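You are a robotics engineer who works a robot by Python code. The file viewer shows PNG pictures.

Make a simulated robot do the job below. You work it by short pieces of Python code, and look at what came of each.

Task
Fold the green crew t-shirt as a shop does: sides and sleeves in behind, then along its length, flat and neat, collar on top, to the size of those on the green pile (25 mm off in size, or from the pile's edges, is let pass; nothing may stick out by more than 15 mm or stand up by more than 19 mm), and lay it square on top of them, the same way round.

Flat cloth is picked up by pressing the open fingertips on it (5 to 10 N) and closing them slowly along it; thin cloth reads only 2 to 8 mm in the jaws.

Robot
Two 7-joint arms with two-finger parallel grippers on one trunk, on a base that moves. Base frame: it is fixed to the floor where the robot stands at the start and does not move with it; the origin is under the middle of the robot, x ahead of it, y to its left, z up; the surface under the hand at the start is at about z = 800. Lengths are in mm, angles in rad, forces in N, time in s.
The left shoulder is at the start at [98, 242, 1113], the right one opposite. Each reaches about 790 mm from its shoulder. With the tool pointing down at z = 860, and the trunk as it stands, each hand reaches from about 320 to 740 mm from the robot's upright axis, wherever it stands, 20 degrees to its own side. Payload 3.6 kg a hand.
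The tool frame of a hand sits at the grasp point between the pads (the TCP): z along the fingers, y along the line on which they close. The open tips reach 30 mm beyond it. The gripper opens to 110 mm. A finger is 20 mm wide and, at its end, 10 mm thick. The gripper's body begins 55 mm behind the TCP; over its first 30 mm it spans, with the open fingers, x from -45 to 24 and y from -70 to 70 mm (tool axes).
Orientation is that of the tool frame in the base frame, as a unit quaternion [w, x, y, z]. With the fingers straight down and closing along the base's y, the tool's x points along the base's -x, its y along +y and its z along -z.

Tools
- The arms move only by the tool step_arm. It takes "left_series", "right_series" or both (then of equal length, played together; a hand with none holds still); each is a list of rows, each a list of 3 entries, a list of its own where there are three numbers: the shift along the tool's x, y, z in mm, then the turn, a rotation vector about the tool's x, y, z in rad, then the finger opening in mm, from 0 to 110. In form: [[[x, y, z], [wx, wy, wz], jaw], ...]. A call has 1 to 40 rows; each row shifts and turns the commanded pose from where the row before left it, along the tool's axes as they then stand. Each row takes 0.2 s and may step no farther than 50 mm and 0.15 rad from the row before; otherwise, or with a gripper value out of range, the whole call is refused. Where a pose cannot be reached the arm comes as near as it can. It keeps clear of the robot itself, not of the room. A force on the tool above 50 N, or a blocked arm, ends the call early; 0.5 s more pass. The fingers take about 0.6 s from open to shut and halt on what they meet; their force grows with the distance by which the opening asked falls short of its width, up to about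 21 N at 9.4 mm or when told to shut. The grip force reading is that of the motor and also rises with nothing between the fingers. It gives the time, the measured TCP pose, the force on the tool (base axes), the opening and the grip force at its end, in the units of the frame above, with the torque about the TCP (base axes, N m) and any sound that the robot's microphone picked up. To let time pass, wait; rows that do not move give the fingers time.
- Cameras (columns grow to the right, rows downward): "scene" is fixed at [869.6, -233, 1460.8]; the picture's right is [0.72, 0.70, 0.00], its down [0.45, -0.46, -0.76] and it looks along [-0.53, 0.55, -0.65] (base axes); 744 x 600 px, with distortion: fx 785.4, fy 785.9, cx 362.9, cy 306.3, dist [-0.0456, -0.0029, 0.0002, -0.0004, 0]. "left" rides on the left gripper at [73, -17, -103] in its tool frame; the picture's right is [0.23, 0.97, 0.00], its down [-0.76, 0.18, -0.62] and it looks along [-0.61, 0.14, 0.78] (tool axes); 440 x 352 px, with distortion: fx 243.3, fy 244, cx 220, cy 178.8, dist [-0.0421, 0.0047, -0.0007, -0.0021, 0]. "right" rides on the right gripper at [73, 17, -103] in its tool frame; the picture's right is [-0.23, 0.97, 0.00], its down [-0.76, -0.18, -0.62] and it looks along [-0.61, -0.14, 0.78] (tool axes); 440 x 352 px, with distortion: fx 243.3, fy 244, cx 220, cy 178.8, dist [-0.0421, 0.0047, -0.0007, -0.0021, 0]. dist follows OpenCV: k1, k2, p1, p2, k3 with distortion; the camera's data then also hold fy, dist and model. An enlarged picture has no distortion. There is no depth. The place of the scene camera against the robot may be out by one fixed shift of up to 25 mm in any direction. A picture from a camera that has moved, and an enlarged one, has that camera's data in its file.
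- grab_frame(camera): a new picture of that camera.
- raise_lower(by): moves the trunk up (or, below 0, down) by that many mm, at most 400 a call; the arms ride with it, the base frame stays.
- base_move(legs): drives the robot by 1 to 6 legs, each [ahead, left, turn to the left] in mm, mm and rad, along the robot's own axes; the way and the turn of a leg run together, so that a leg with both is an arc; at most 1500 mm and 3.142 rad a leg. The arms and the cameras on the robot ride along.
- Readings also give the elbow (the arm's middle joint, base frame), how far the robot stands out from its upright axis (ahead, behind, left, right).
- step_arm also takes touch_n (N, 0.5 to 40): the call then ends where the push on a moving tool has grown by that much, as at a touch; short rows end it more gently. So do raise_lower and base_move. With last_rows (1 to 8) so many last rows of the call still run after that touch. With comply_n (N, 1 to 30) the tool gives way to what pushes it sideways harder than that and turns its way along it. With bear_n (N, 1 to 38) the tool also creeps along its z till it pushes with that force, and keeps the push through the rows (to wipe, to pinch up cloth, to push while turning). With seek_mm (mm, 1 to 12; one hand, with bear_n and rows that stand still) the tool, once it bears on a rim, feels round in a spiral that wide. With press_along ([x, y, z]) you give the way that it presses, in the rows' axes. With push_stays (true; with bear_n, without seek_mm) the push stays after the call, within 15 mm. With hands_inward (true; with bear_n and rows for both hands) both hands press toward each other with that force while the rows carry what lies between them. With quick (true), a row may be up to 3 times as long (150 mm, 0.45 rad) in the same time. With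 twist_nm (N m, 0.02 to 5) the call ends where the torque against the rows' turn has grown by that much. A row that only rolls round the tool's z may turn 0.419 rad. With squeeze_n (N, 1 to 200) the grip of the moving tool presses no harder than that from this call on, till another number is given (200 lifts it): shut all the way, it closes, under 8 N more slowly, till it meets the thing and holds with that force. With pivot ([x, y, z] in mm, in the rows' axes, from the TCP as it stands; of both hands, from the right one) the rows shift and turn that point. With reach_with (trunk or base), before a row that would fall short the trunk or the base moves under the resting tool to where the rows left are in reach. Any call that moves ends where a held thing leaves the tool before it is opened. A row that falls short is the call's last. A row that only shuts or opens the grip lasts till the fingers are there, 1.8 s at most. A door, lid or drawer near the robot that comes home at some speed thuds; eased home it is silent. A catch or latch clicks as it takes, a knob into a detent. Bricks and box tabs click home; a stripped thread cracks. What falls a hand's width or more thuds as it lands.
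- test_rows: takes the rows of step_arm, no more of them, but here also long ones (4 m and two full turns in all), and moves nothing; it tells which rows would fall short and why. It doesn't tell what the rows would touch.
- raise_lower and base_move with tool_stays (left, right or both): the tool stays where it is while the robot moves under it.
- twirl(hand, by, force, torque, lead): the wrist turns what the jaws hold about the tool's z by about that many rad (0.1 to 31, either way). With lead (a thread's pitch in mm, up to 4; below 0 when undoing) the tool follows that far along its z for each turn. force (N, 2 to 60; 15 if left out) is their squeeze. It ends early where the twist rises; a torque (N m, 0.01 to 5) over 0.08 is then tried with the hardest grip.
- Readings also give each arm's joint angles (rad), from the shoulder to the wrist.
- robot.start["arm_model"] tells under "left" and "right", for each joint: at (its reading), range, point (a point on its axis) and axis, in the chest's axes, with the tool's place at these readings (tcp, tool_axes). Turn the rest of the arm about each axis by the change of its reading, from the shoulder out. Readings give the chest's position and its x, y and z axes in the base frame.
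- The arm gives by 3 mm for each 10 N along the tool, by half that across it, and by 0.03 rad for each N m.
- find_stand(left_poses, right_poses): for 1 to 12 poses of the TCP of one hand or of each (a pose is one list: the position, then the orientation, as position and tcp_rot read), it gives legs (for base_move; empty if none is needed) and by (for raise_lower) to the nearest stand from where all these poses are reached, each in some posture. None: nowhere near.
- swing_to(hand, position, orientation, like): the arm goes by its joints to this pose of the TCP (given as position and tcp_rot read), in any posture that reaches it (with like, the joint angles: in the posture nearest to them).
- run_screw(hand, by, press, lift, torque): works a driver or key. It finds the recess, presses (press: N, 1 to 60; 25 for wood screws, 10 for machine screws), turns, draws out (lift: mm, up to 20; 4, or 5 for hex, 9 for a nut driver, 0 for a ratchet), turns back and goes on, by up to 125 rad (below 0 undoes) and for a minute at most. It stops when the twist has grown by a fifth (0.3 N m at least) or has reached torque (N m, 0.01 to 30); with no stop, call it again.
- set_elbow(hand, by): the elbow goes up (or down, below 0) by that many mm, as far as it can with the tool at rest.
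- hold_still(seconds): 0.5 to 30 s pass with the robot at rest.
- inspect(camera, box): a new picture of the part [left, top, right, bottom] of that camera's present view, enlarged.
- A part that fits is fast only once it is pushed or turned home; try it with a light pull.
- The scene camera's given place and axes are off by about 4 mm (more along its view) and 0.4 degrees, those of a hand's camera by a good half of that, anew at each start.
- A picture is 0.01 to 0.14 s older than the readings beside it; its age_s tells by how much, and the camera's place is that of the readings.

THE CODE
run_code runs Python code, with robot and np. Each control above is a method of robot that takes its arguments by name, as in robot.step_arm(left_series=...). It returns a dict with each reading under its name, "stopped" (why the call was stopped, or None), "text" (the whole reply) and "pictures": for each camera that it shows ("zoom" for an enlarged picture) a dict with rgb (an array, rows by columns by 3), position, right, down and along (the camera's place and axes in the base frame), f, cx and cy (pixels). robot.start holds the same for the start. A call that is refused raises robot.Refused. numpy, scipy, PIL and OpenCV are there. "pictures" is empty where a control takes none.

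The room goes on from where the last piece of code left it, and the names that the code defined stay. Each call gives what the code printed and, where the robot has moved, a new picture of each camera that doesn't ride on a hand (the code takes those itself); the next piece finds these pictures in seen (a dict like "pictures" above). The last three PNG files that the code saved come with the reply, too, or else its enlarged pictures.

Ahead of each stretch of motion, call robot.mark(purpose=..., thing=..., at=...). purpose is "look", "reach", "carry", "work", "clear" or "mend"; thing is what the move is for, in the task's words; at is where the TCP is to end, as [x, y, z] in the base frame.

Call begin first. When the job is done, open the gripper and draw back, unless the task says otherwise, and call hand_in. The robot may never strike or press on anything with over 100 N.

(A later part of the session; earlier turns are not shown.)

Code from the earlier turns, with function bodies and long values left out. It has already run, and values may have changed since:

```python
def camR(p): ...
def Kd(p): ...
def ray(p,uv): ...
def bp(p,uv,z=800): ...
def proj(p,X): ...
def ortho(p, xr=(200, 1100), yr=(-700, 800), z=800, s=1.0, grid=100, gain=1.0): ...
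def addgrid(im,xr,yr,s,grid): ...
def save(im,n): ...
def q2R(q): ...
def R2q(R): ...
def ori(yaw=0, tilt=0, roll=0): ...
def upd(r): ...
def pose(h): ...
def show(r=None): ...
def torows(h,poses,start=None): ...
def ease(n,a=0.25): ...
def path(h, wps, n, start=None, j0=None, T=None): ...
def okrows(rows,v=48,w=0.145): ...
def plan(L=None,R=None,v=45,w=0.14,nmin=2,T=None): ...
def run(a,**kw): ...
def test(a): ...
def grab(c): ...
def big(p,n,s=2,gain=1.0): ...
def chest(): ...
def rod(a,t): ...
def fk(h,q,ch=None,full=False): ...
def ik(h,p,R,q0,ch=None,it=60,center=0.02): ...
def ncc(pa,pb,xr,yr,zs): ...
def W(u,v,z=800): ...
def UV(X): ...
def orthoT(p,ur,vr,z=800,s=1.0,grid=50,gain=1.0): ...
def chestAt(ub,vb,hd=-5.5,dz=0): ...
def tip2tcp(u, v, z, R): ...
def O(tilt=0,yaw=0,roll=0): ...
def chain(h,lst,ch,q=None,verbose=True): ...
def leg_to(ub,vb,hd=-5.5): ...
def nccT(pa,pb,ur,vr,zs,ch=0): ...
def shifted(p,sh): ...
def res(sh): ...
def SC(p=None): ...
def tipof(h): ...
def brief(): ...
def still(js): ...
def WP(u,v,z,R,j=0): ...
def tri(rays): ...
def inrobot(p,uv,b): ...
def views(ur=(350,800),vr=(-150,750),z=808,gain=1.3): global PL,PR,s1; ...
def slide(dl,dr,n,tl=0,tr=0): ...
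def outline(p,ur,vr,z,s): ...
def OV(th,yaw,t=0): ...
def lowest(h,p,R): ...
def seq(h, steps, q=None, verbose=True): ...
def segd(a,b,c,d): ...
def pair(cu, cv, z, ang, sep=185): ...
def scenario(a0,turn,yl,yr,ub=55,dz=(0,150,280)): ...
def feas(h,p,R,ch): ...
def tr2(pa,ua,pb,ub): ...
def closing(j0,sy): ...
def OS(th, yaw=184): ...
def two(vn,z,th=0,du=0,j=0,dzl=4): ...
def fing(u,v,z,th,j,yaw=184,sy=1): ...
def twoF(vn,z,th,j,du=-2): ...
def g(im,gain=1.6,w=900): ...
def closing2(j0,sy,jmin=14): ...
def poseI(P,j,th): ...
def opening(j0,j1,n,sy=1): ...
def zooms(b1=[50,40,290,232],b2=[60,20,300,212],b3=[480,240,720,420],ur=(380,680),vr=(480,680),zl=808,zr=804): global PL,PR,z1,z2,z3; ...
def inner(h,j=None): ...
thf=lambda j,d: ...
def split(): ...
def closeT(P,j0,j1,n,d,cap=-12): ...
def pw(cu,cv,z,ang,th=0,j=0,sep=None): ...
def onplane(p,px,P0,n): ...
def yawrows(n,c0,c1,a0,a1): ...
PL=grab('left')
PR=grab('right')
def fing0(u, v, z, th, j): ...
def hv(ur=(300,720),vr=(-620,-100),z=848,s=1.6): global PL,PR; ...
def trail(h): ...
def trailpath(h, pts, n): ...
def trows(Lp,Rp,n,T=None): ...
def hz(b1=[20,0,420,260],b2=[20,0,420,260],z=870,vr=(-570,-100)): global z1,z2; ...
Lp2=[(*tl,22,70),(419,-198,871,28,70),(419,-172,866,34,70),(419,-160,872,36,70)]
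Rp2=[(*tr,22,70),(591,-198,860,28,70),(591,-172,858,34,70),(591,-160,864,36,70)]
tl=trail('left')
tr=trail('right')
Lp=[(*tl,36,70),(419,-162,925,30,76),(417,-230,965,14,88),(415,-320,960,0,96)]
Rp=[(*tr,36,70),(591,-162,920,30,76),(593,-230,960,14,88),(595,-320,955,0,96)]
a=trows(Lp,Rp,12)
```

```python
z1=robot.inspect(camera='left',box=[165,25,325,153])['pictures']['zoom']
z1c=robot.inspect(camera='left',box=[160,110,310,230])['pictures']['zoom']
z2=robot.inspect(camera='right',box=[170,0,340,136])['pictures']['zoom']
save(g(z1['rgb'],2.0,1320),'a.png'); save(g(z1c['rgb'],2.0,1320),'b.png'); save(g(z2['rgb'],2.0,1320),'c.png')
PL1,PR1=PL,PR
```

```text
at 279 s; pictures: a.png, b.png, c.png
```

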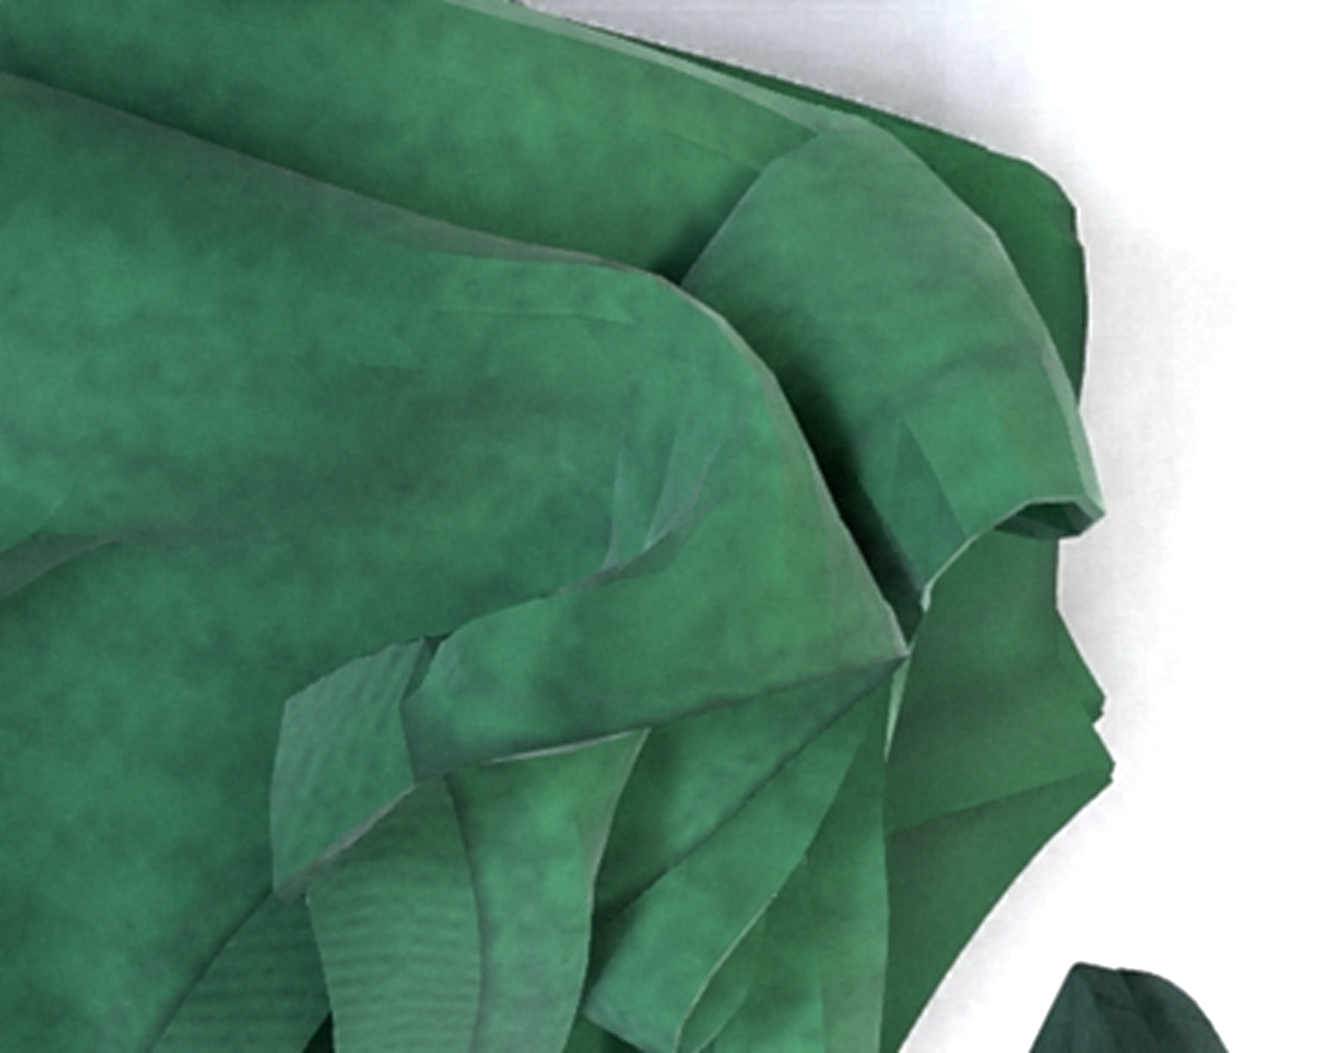

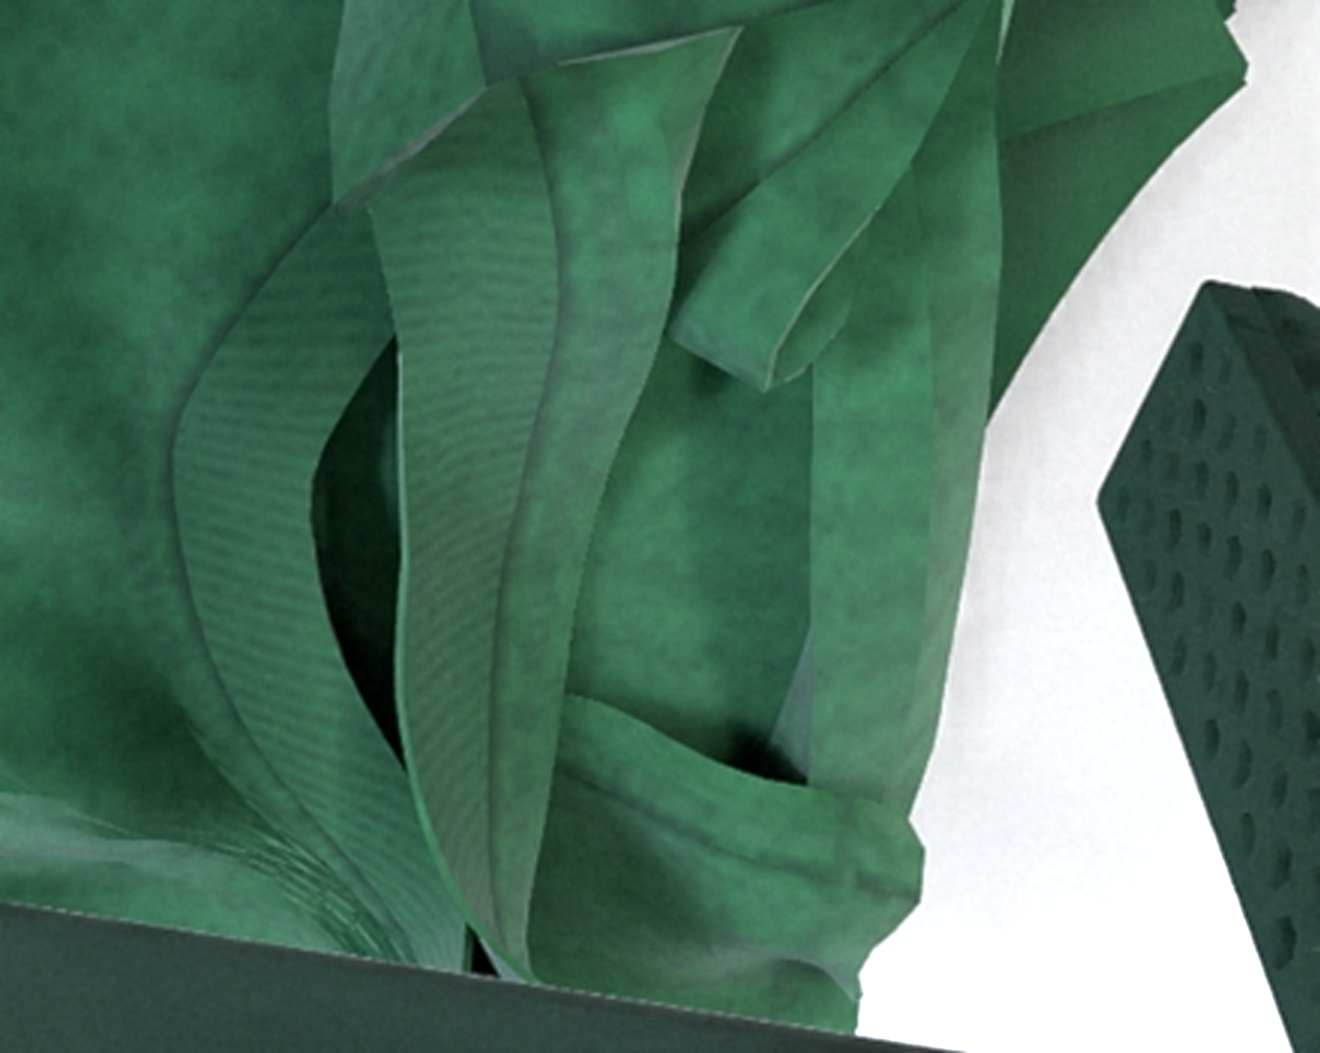

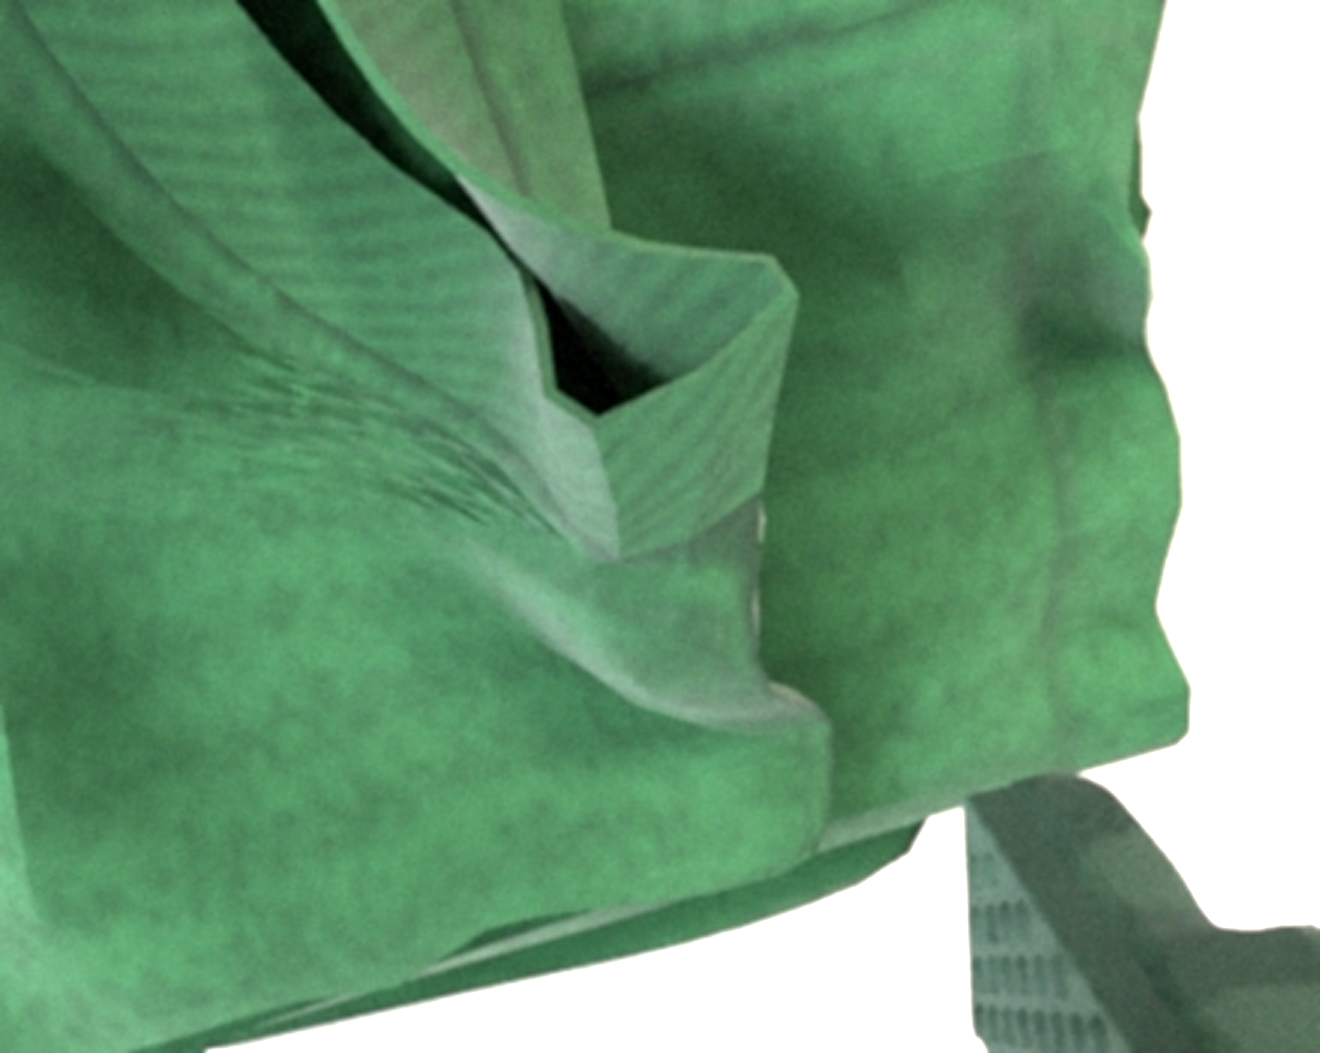

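```python
tl=trail('left')
Lp=[(*tl,0,96),(380,-282,910,10,80),(371,-260,868,16,72),(373,-238,857,22,70),(377,-203,854,29,70),(379,-174,854,33,70),(388,-166,885,30,70),(405,-185,935,15,70)]
T=[0,50,100,140,190,235,270,315]
a=trows(Lp,None,26,T=T); print([okrows(x,50,0.15) for x in a.values()]); test(a)
robot.mark(purpose='work',thing='stroke the near hem corner of the green t-shirt flat',at=[float(x) for x in fing0(*Lp[5])[0]])
run(a); brief(); print(trail('left'),trail('right'))
hz([0,0,320,256],[40,0,360,256],vr=(-450,-80),z=865)
```

```text
[True]
every row is in reach
left tip [ 405.4 -146.7  945.9] F [0.0, -0.9, 1.0] w 69.4 g 0.1 q [ 2.03  0.54 -2.19  2.3   2.   -1.57  2.12]
right tip [ 593.9 -267.1  955.5] F [0.1, -0.2, 0.2] w 95.5 g 0.0 q [ 1.74 -0.11 -1.85  1.03 -1.86  1.61 -2.48]
t 284.7 stopped None ["left joints allow a turn about the tool's z of: [5.76, -1.047]"]
[ 405.1 -185.   935.6] [ 593.6 -319.9  955.4]
cams [ 332.  -196.8 1069.7] [ 521.1 -249.4 1089. ]
at 285 s; pictures: scene, a.png, b.png, c.png
```

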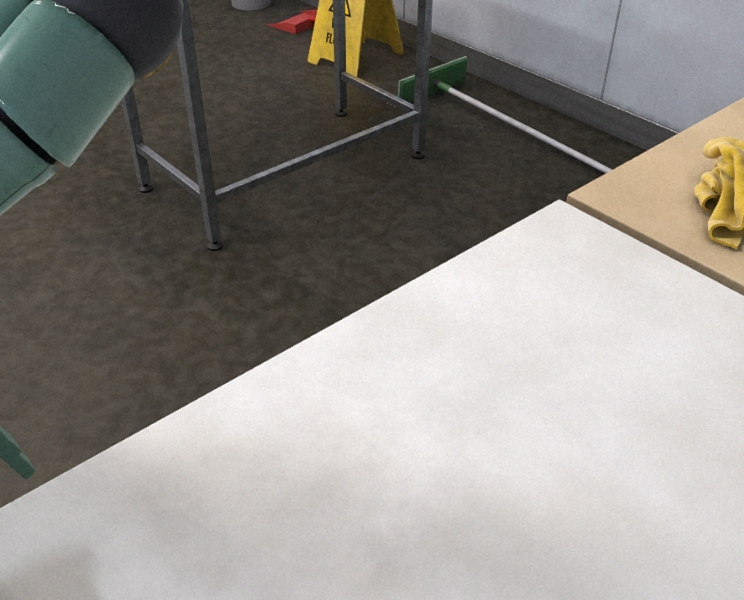

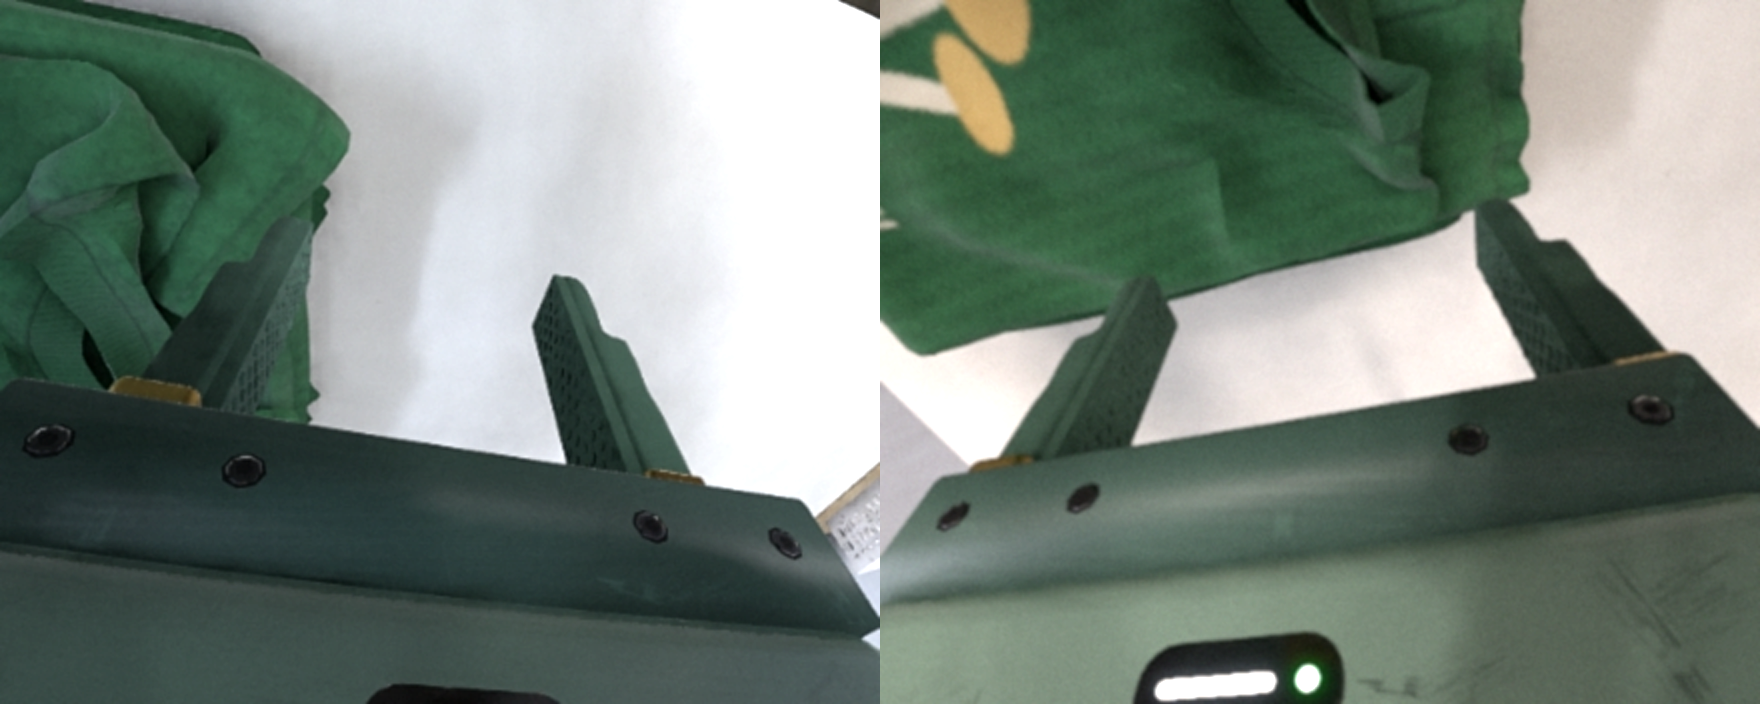

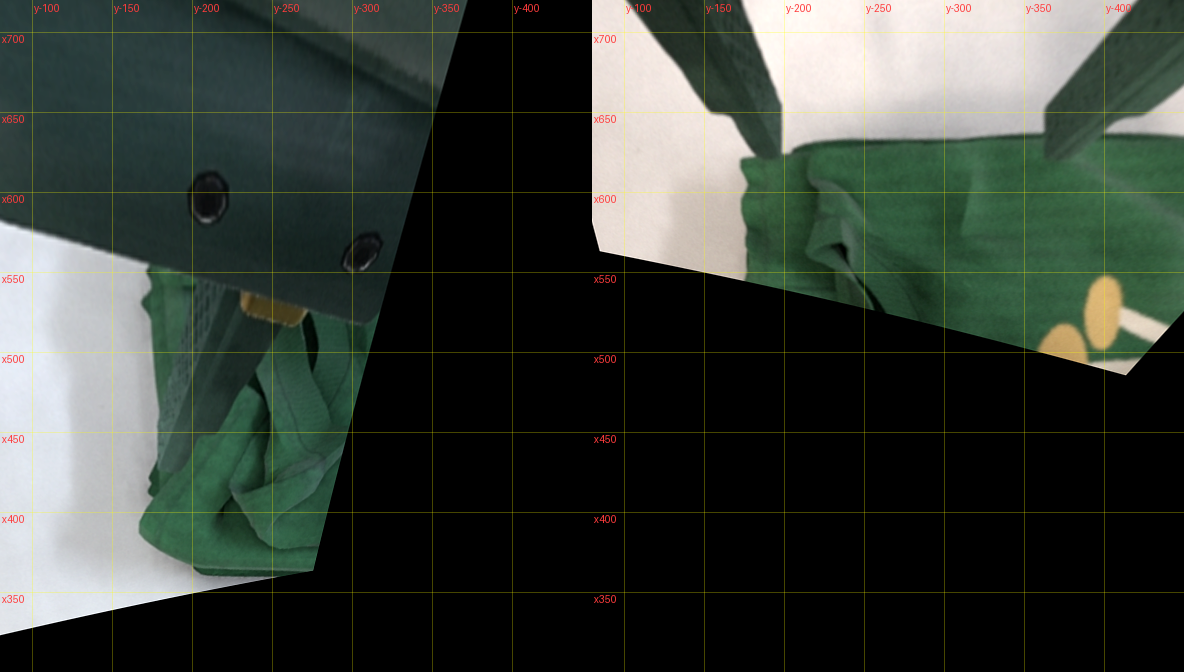

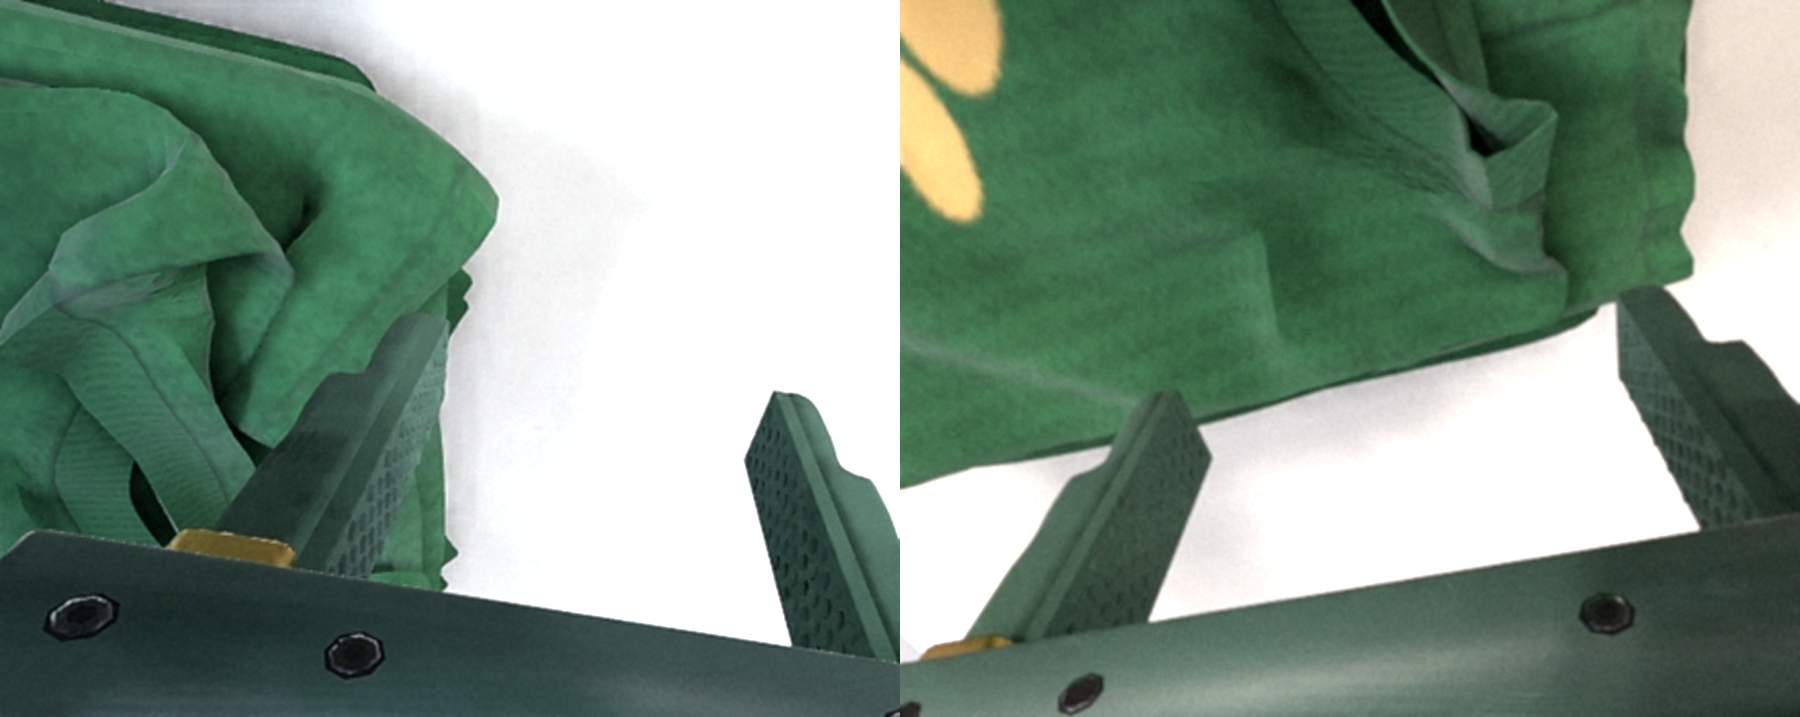

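```python
z1n=robot.inspect(camera='left',box=[0,20,190,210])['pictures']['zoom']
print(z1n['rgb'].shape)
save(g(z1n['rgb'],2.0,1320),'a.png')
save(np.hstack([orthoT(PL1,(350,560),(-320,-150),880,4.5,10,1.8),orthoT(PL,(350,560),(-320,-150),880,4.5,10,1.8)]),'b.png')
```

```text
(351, 440, 3)
at 285 s; pictures: a.png, b.png
```

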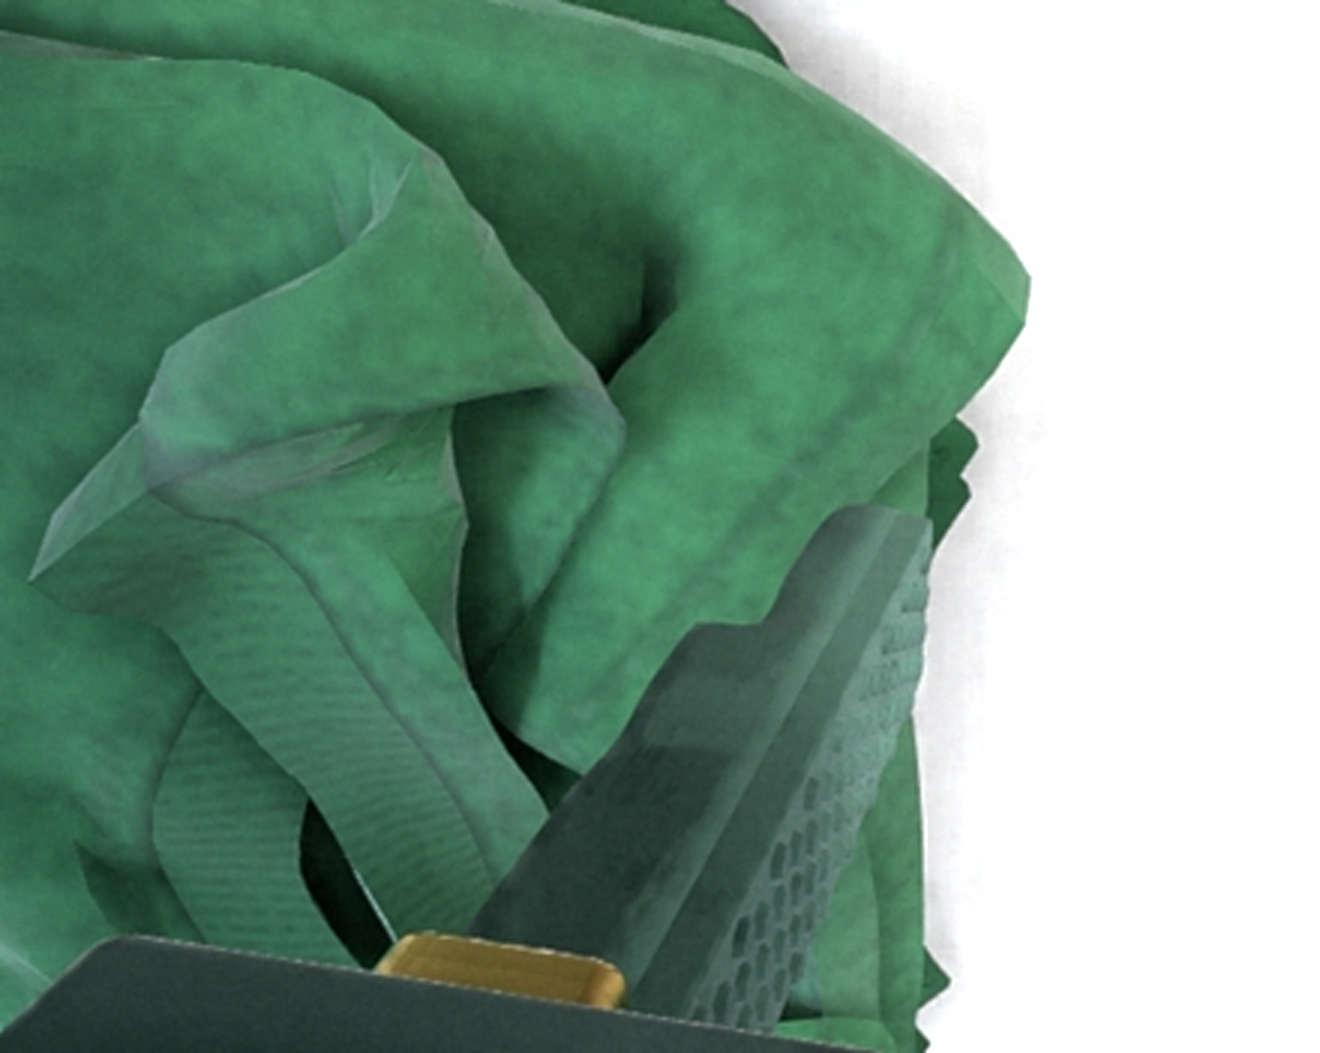

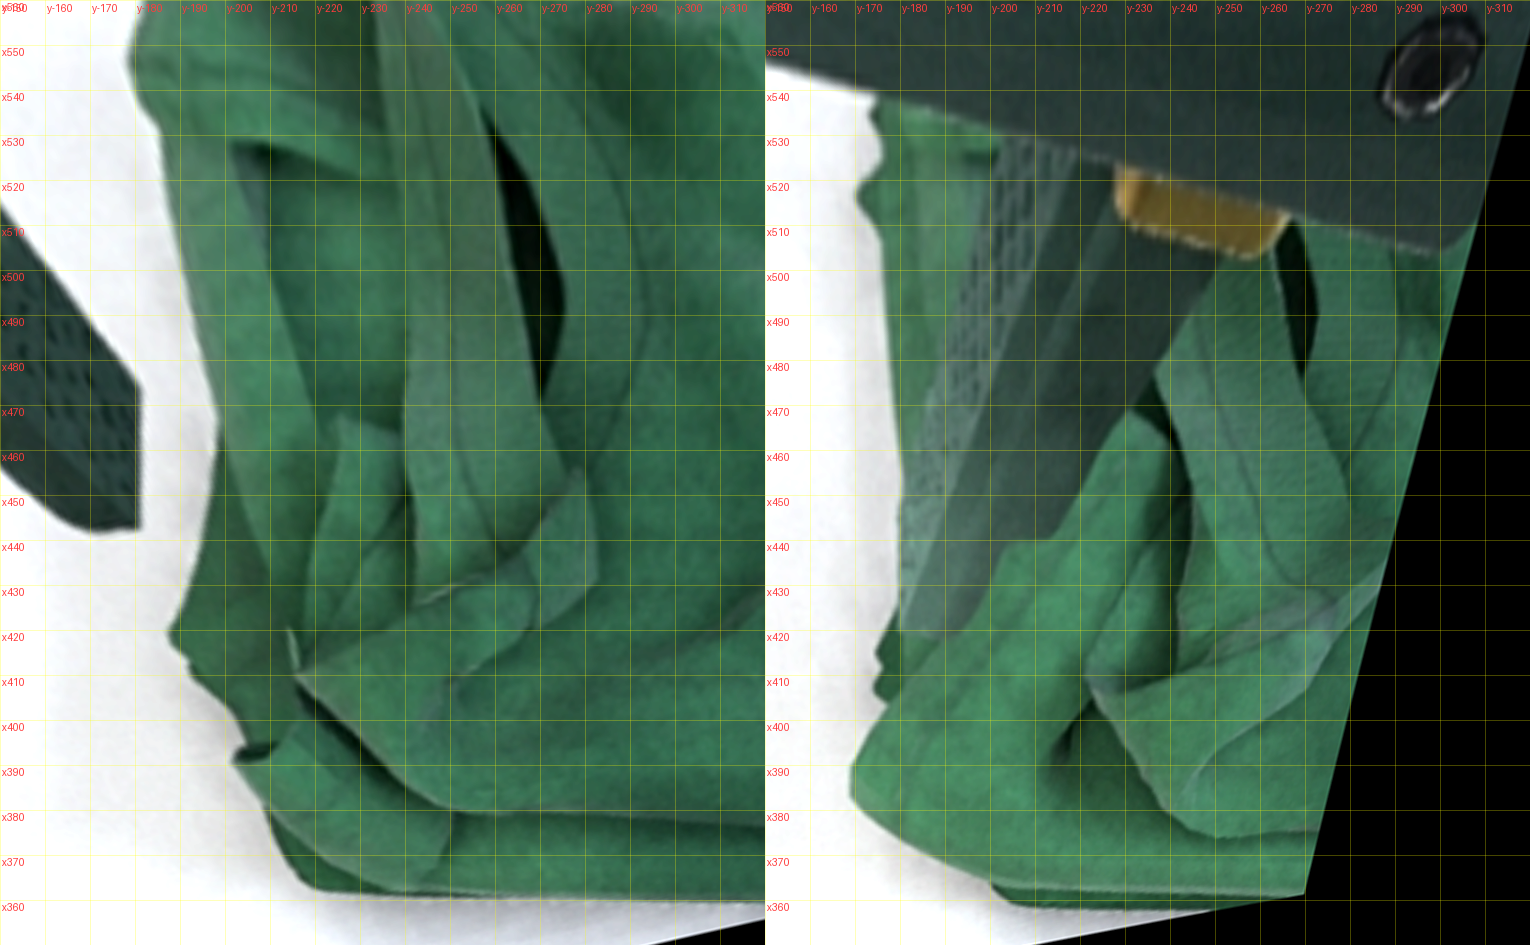

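```python
tl=trail('left')
Lp=[(*tl,15,70),(438,-228,926,10,70),(449,-239,897,9,70),(451,-236,873,11,70),(454,-217,861,17,70),(457,-192,858,24,70),(458,-175,862,27,70),(450,-180,905,18,70),(432,-245,945,3,70)]
T=[0,55,90,125,160,195,220,265,330]
a=trows(Lp,None,26,T=T); print([okrows(x,50,0.15) for x in a.values()]); test(a)
robot.mark(purpose='work',thing='stroke the pleated side flap of the green t-shirt flat',at=[float(x) for x in fing0(*Lp[6])[0]])
run(a); brief(); print(trail('left'),trail('right'))
hz([60,0,380,256],[40,0,360,256],vr=(-450,-80),z=865)
```

```text
[True]
left hand would fall short: row 11, 12, 13, 14, 15 (row 11: the arm would meet the other arm; short by 6.0 mm and 0.017 rad; another posture of the arm reaches the last pose; with reach_with the robot looks for a place from which the rows are in reach)
left tip [ 450.4 -197.1  882.8] F [0.3, -0.4, 0.8] w 69.4 g 0.1 q [ 1.8   0.42 -2.13  2.03  1.87 -1.48  2.03]
right tip [ 593.8 -267.1  955.6] F [-0.1, -0.1, 0.2] w 95.5 g 0.0 q [ 1.74 -0.11 -1.85  1.03 -1.86  1.61 -2.48]
t 287.4 stopped None ['left hand out of reach, approached as far as the arm can: row 11 (row 11: the arm would meet the other arm; short by 6.0 mm and 0.017 rad)', "left joints allow a turn about the tool's z of: [0.873, -1.047]"]
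[ 450.7 -236.2  875.7] [ 593.6 -319.8  955.5]
cams [ 377.1 -237.4 1010.1] [ 521.1 -249.5 1089. ]
at 288 s; pictures: scene, a.png, b.png, c.png
```

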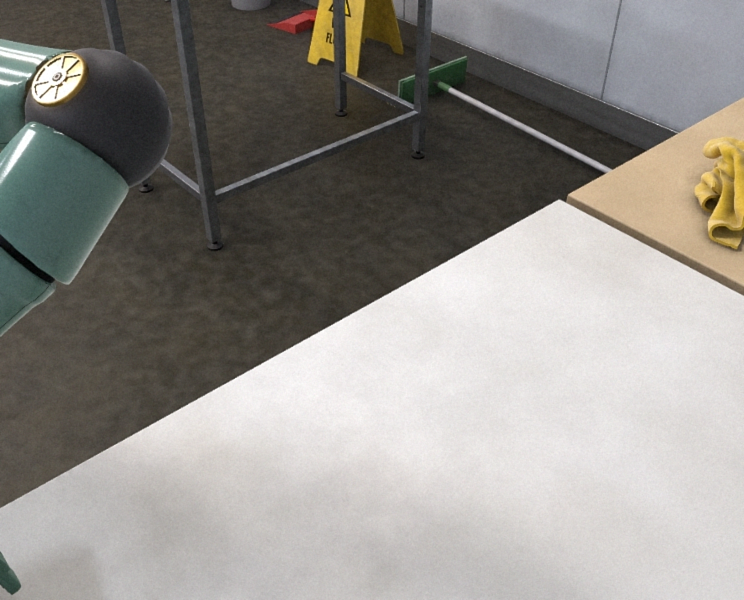

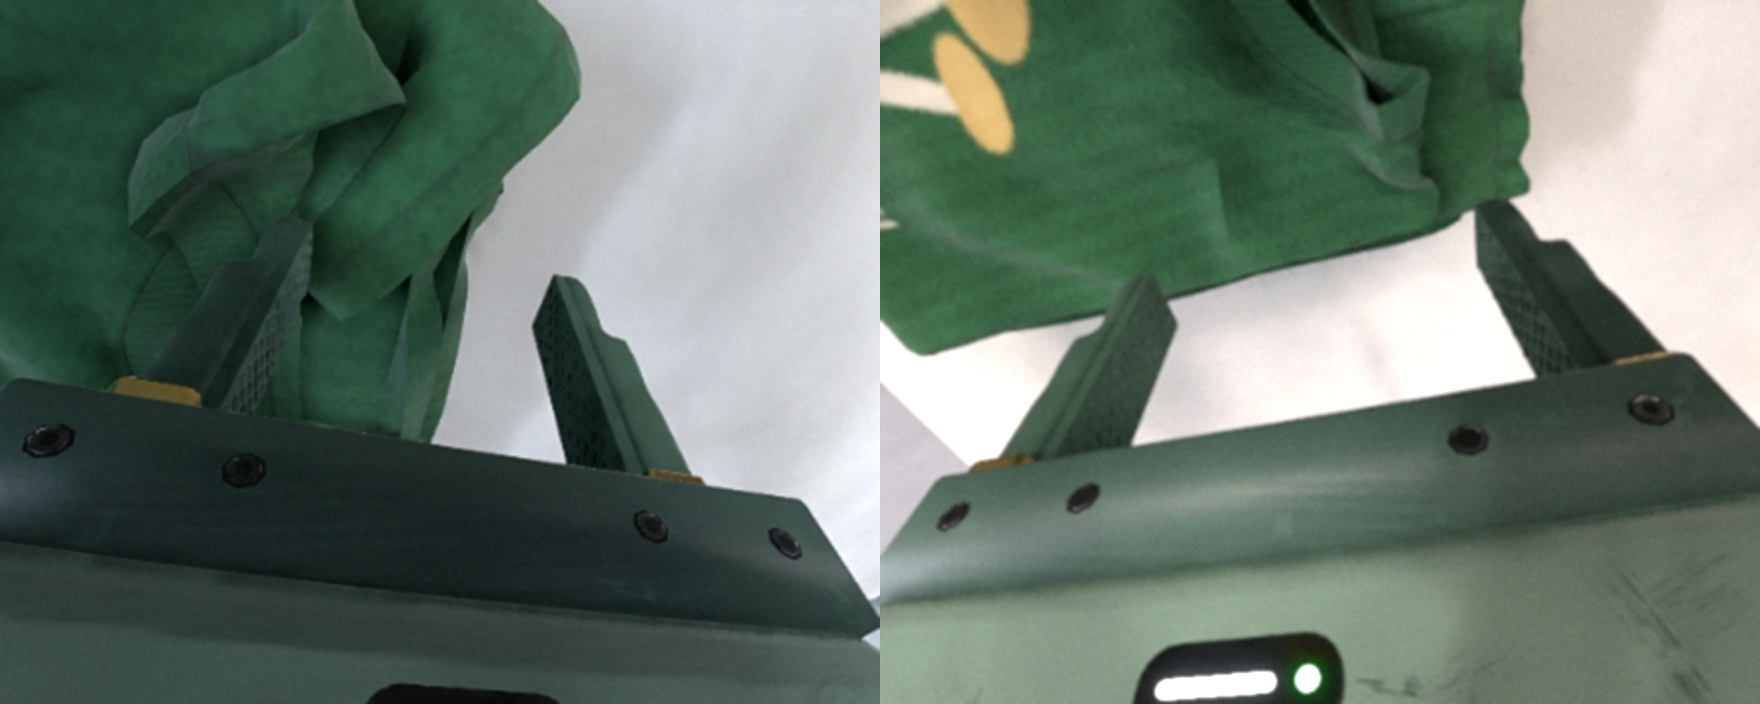

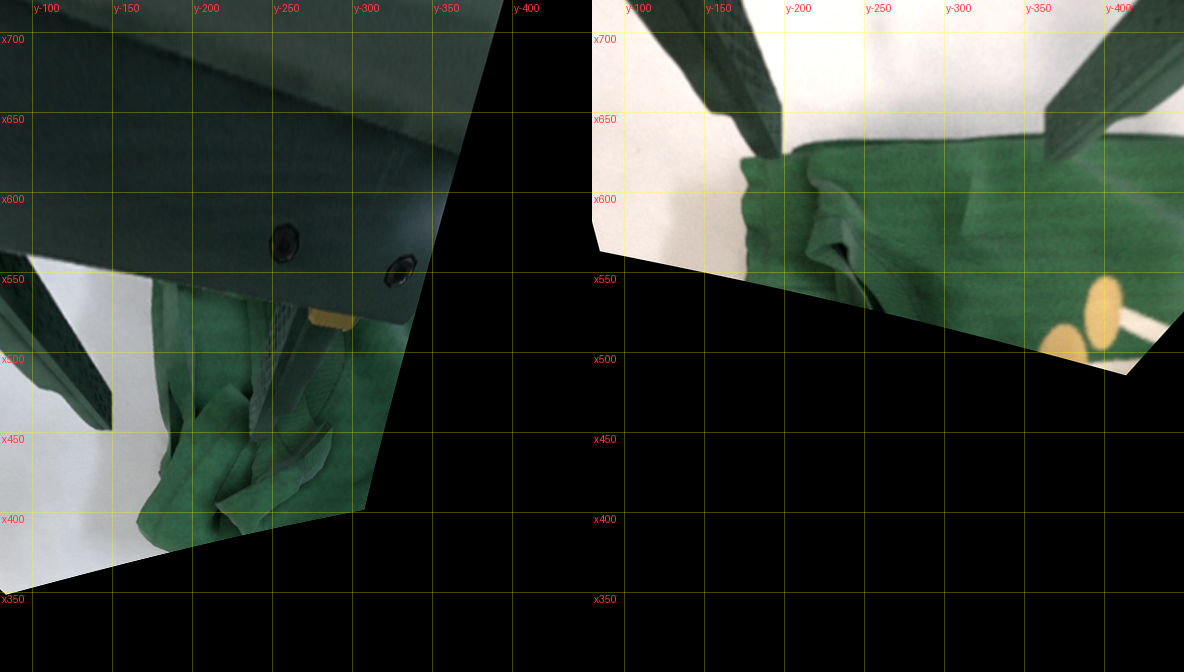

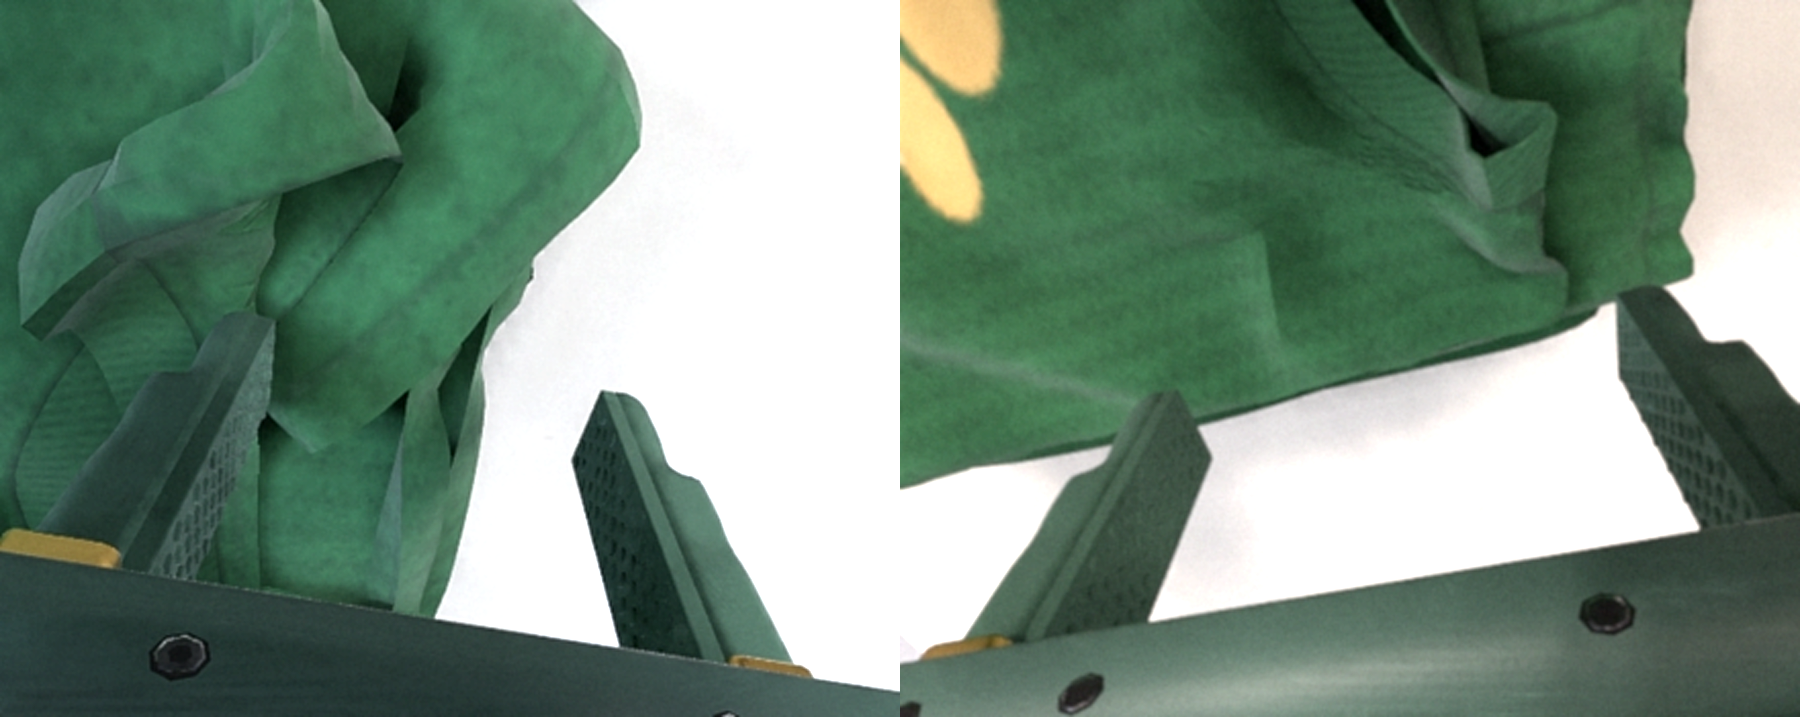

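```python
tl=trail('left'); tr=trail('right')
Lp=[(*tl,11,70),(451,-234,870,11,70),(454,-217,861,17,70),(457,-192,857,24,70),(458,-168,858,28,70),(450,-172,905,18,70),(428,-245,945,3,70)]
Rp=[(*tr,0,96),(615,-318,955,0,92),(630,-312,955,0,86),(634,-306,955,0,80),(634,-300,955,0,74),(625,-290,955,0,70),(610,-280,950,0,70)]
T=[0,25,55,90,120,170,240]
a=trows(Lp,Rp,20,T=T); print([okrows(x,50,0.15) for x in a.values()]); r=test(a)
def okay(r): return 'every row is in reach' in r['text']
if okay(r):
    run(a); brief(); print(trail('left'),trail('right'))
    hz([60,0,380,256],[40,0,360,256],vr=(-450,-80),z=865)
```

```text
[True, True]
every row is in reach
left tip [ 427.1 -205.5  947.8] F [0.2, -0.1, 0.8] w 69.4 g 0.0 q [ 1.93  0.55 -2.04  2.22  1.96 -1.47  2.03]
right tip [ 609.8 -240.1  950. ] F [0.4, -0.1, 0.1] w 69.6 g 0.1 q [ 1.7  -0.27 -1.88  0.74 -1.82  1.65 -2.64]
t 292.0 stopped None ["left joints allow a turn about the tool's z of: [5.585, -1.047]", "right joints allow a turn about the tool's z of: [5.76, -0.349]"]
[ 426.9 -245.2  945.6] [ 609.7 -279.9  950.2]
cams [ 353.6 -229.4 1079.1] [ 537.5 -222.1 1083.5]
at 292 s; pictures: scene, a.png, b.png, c.png
```

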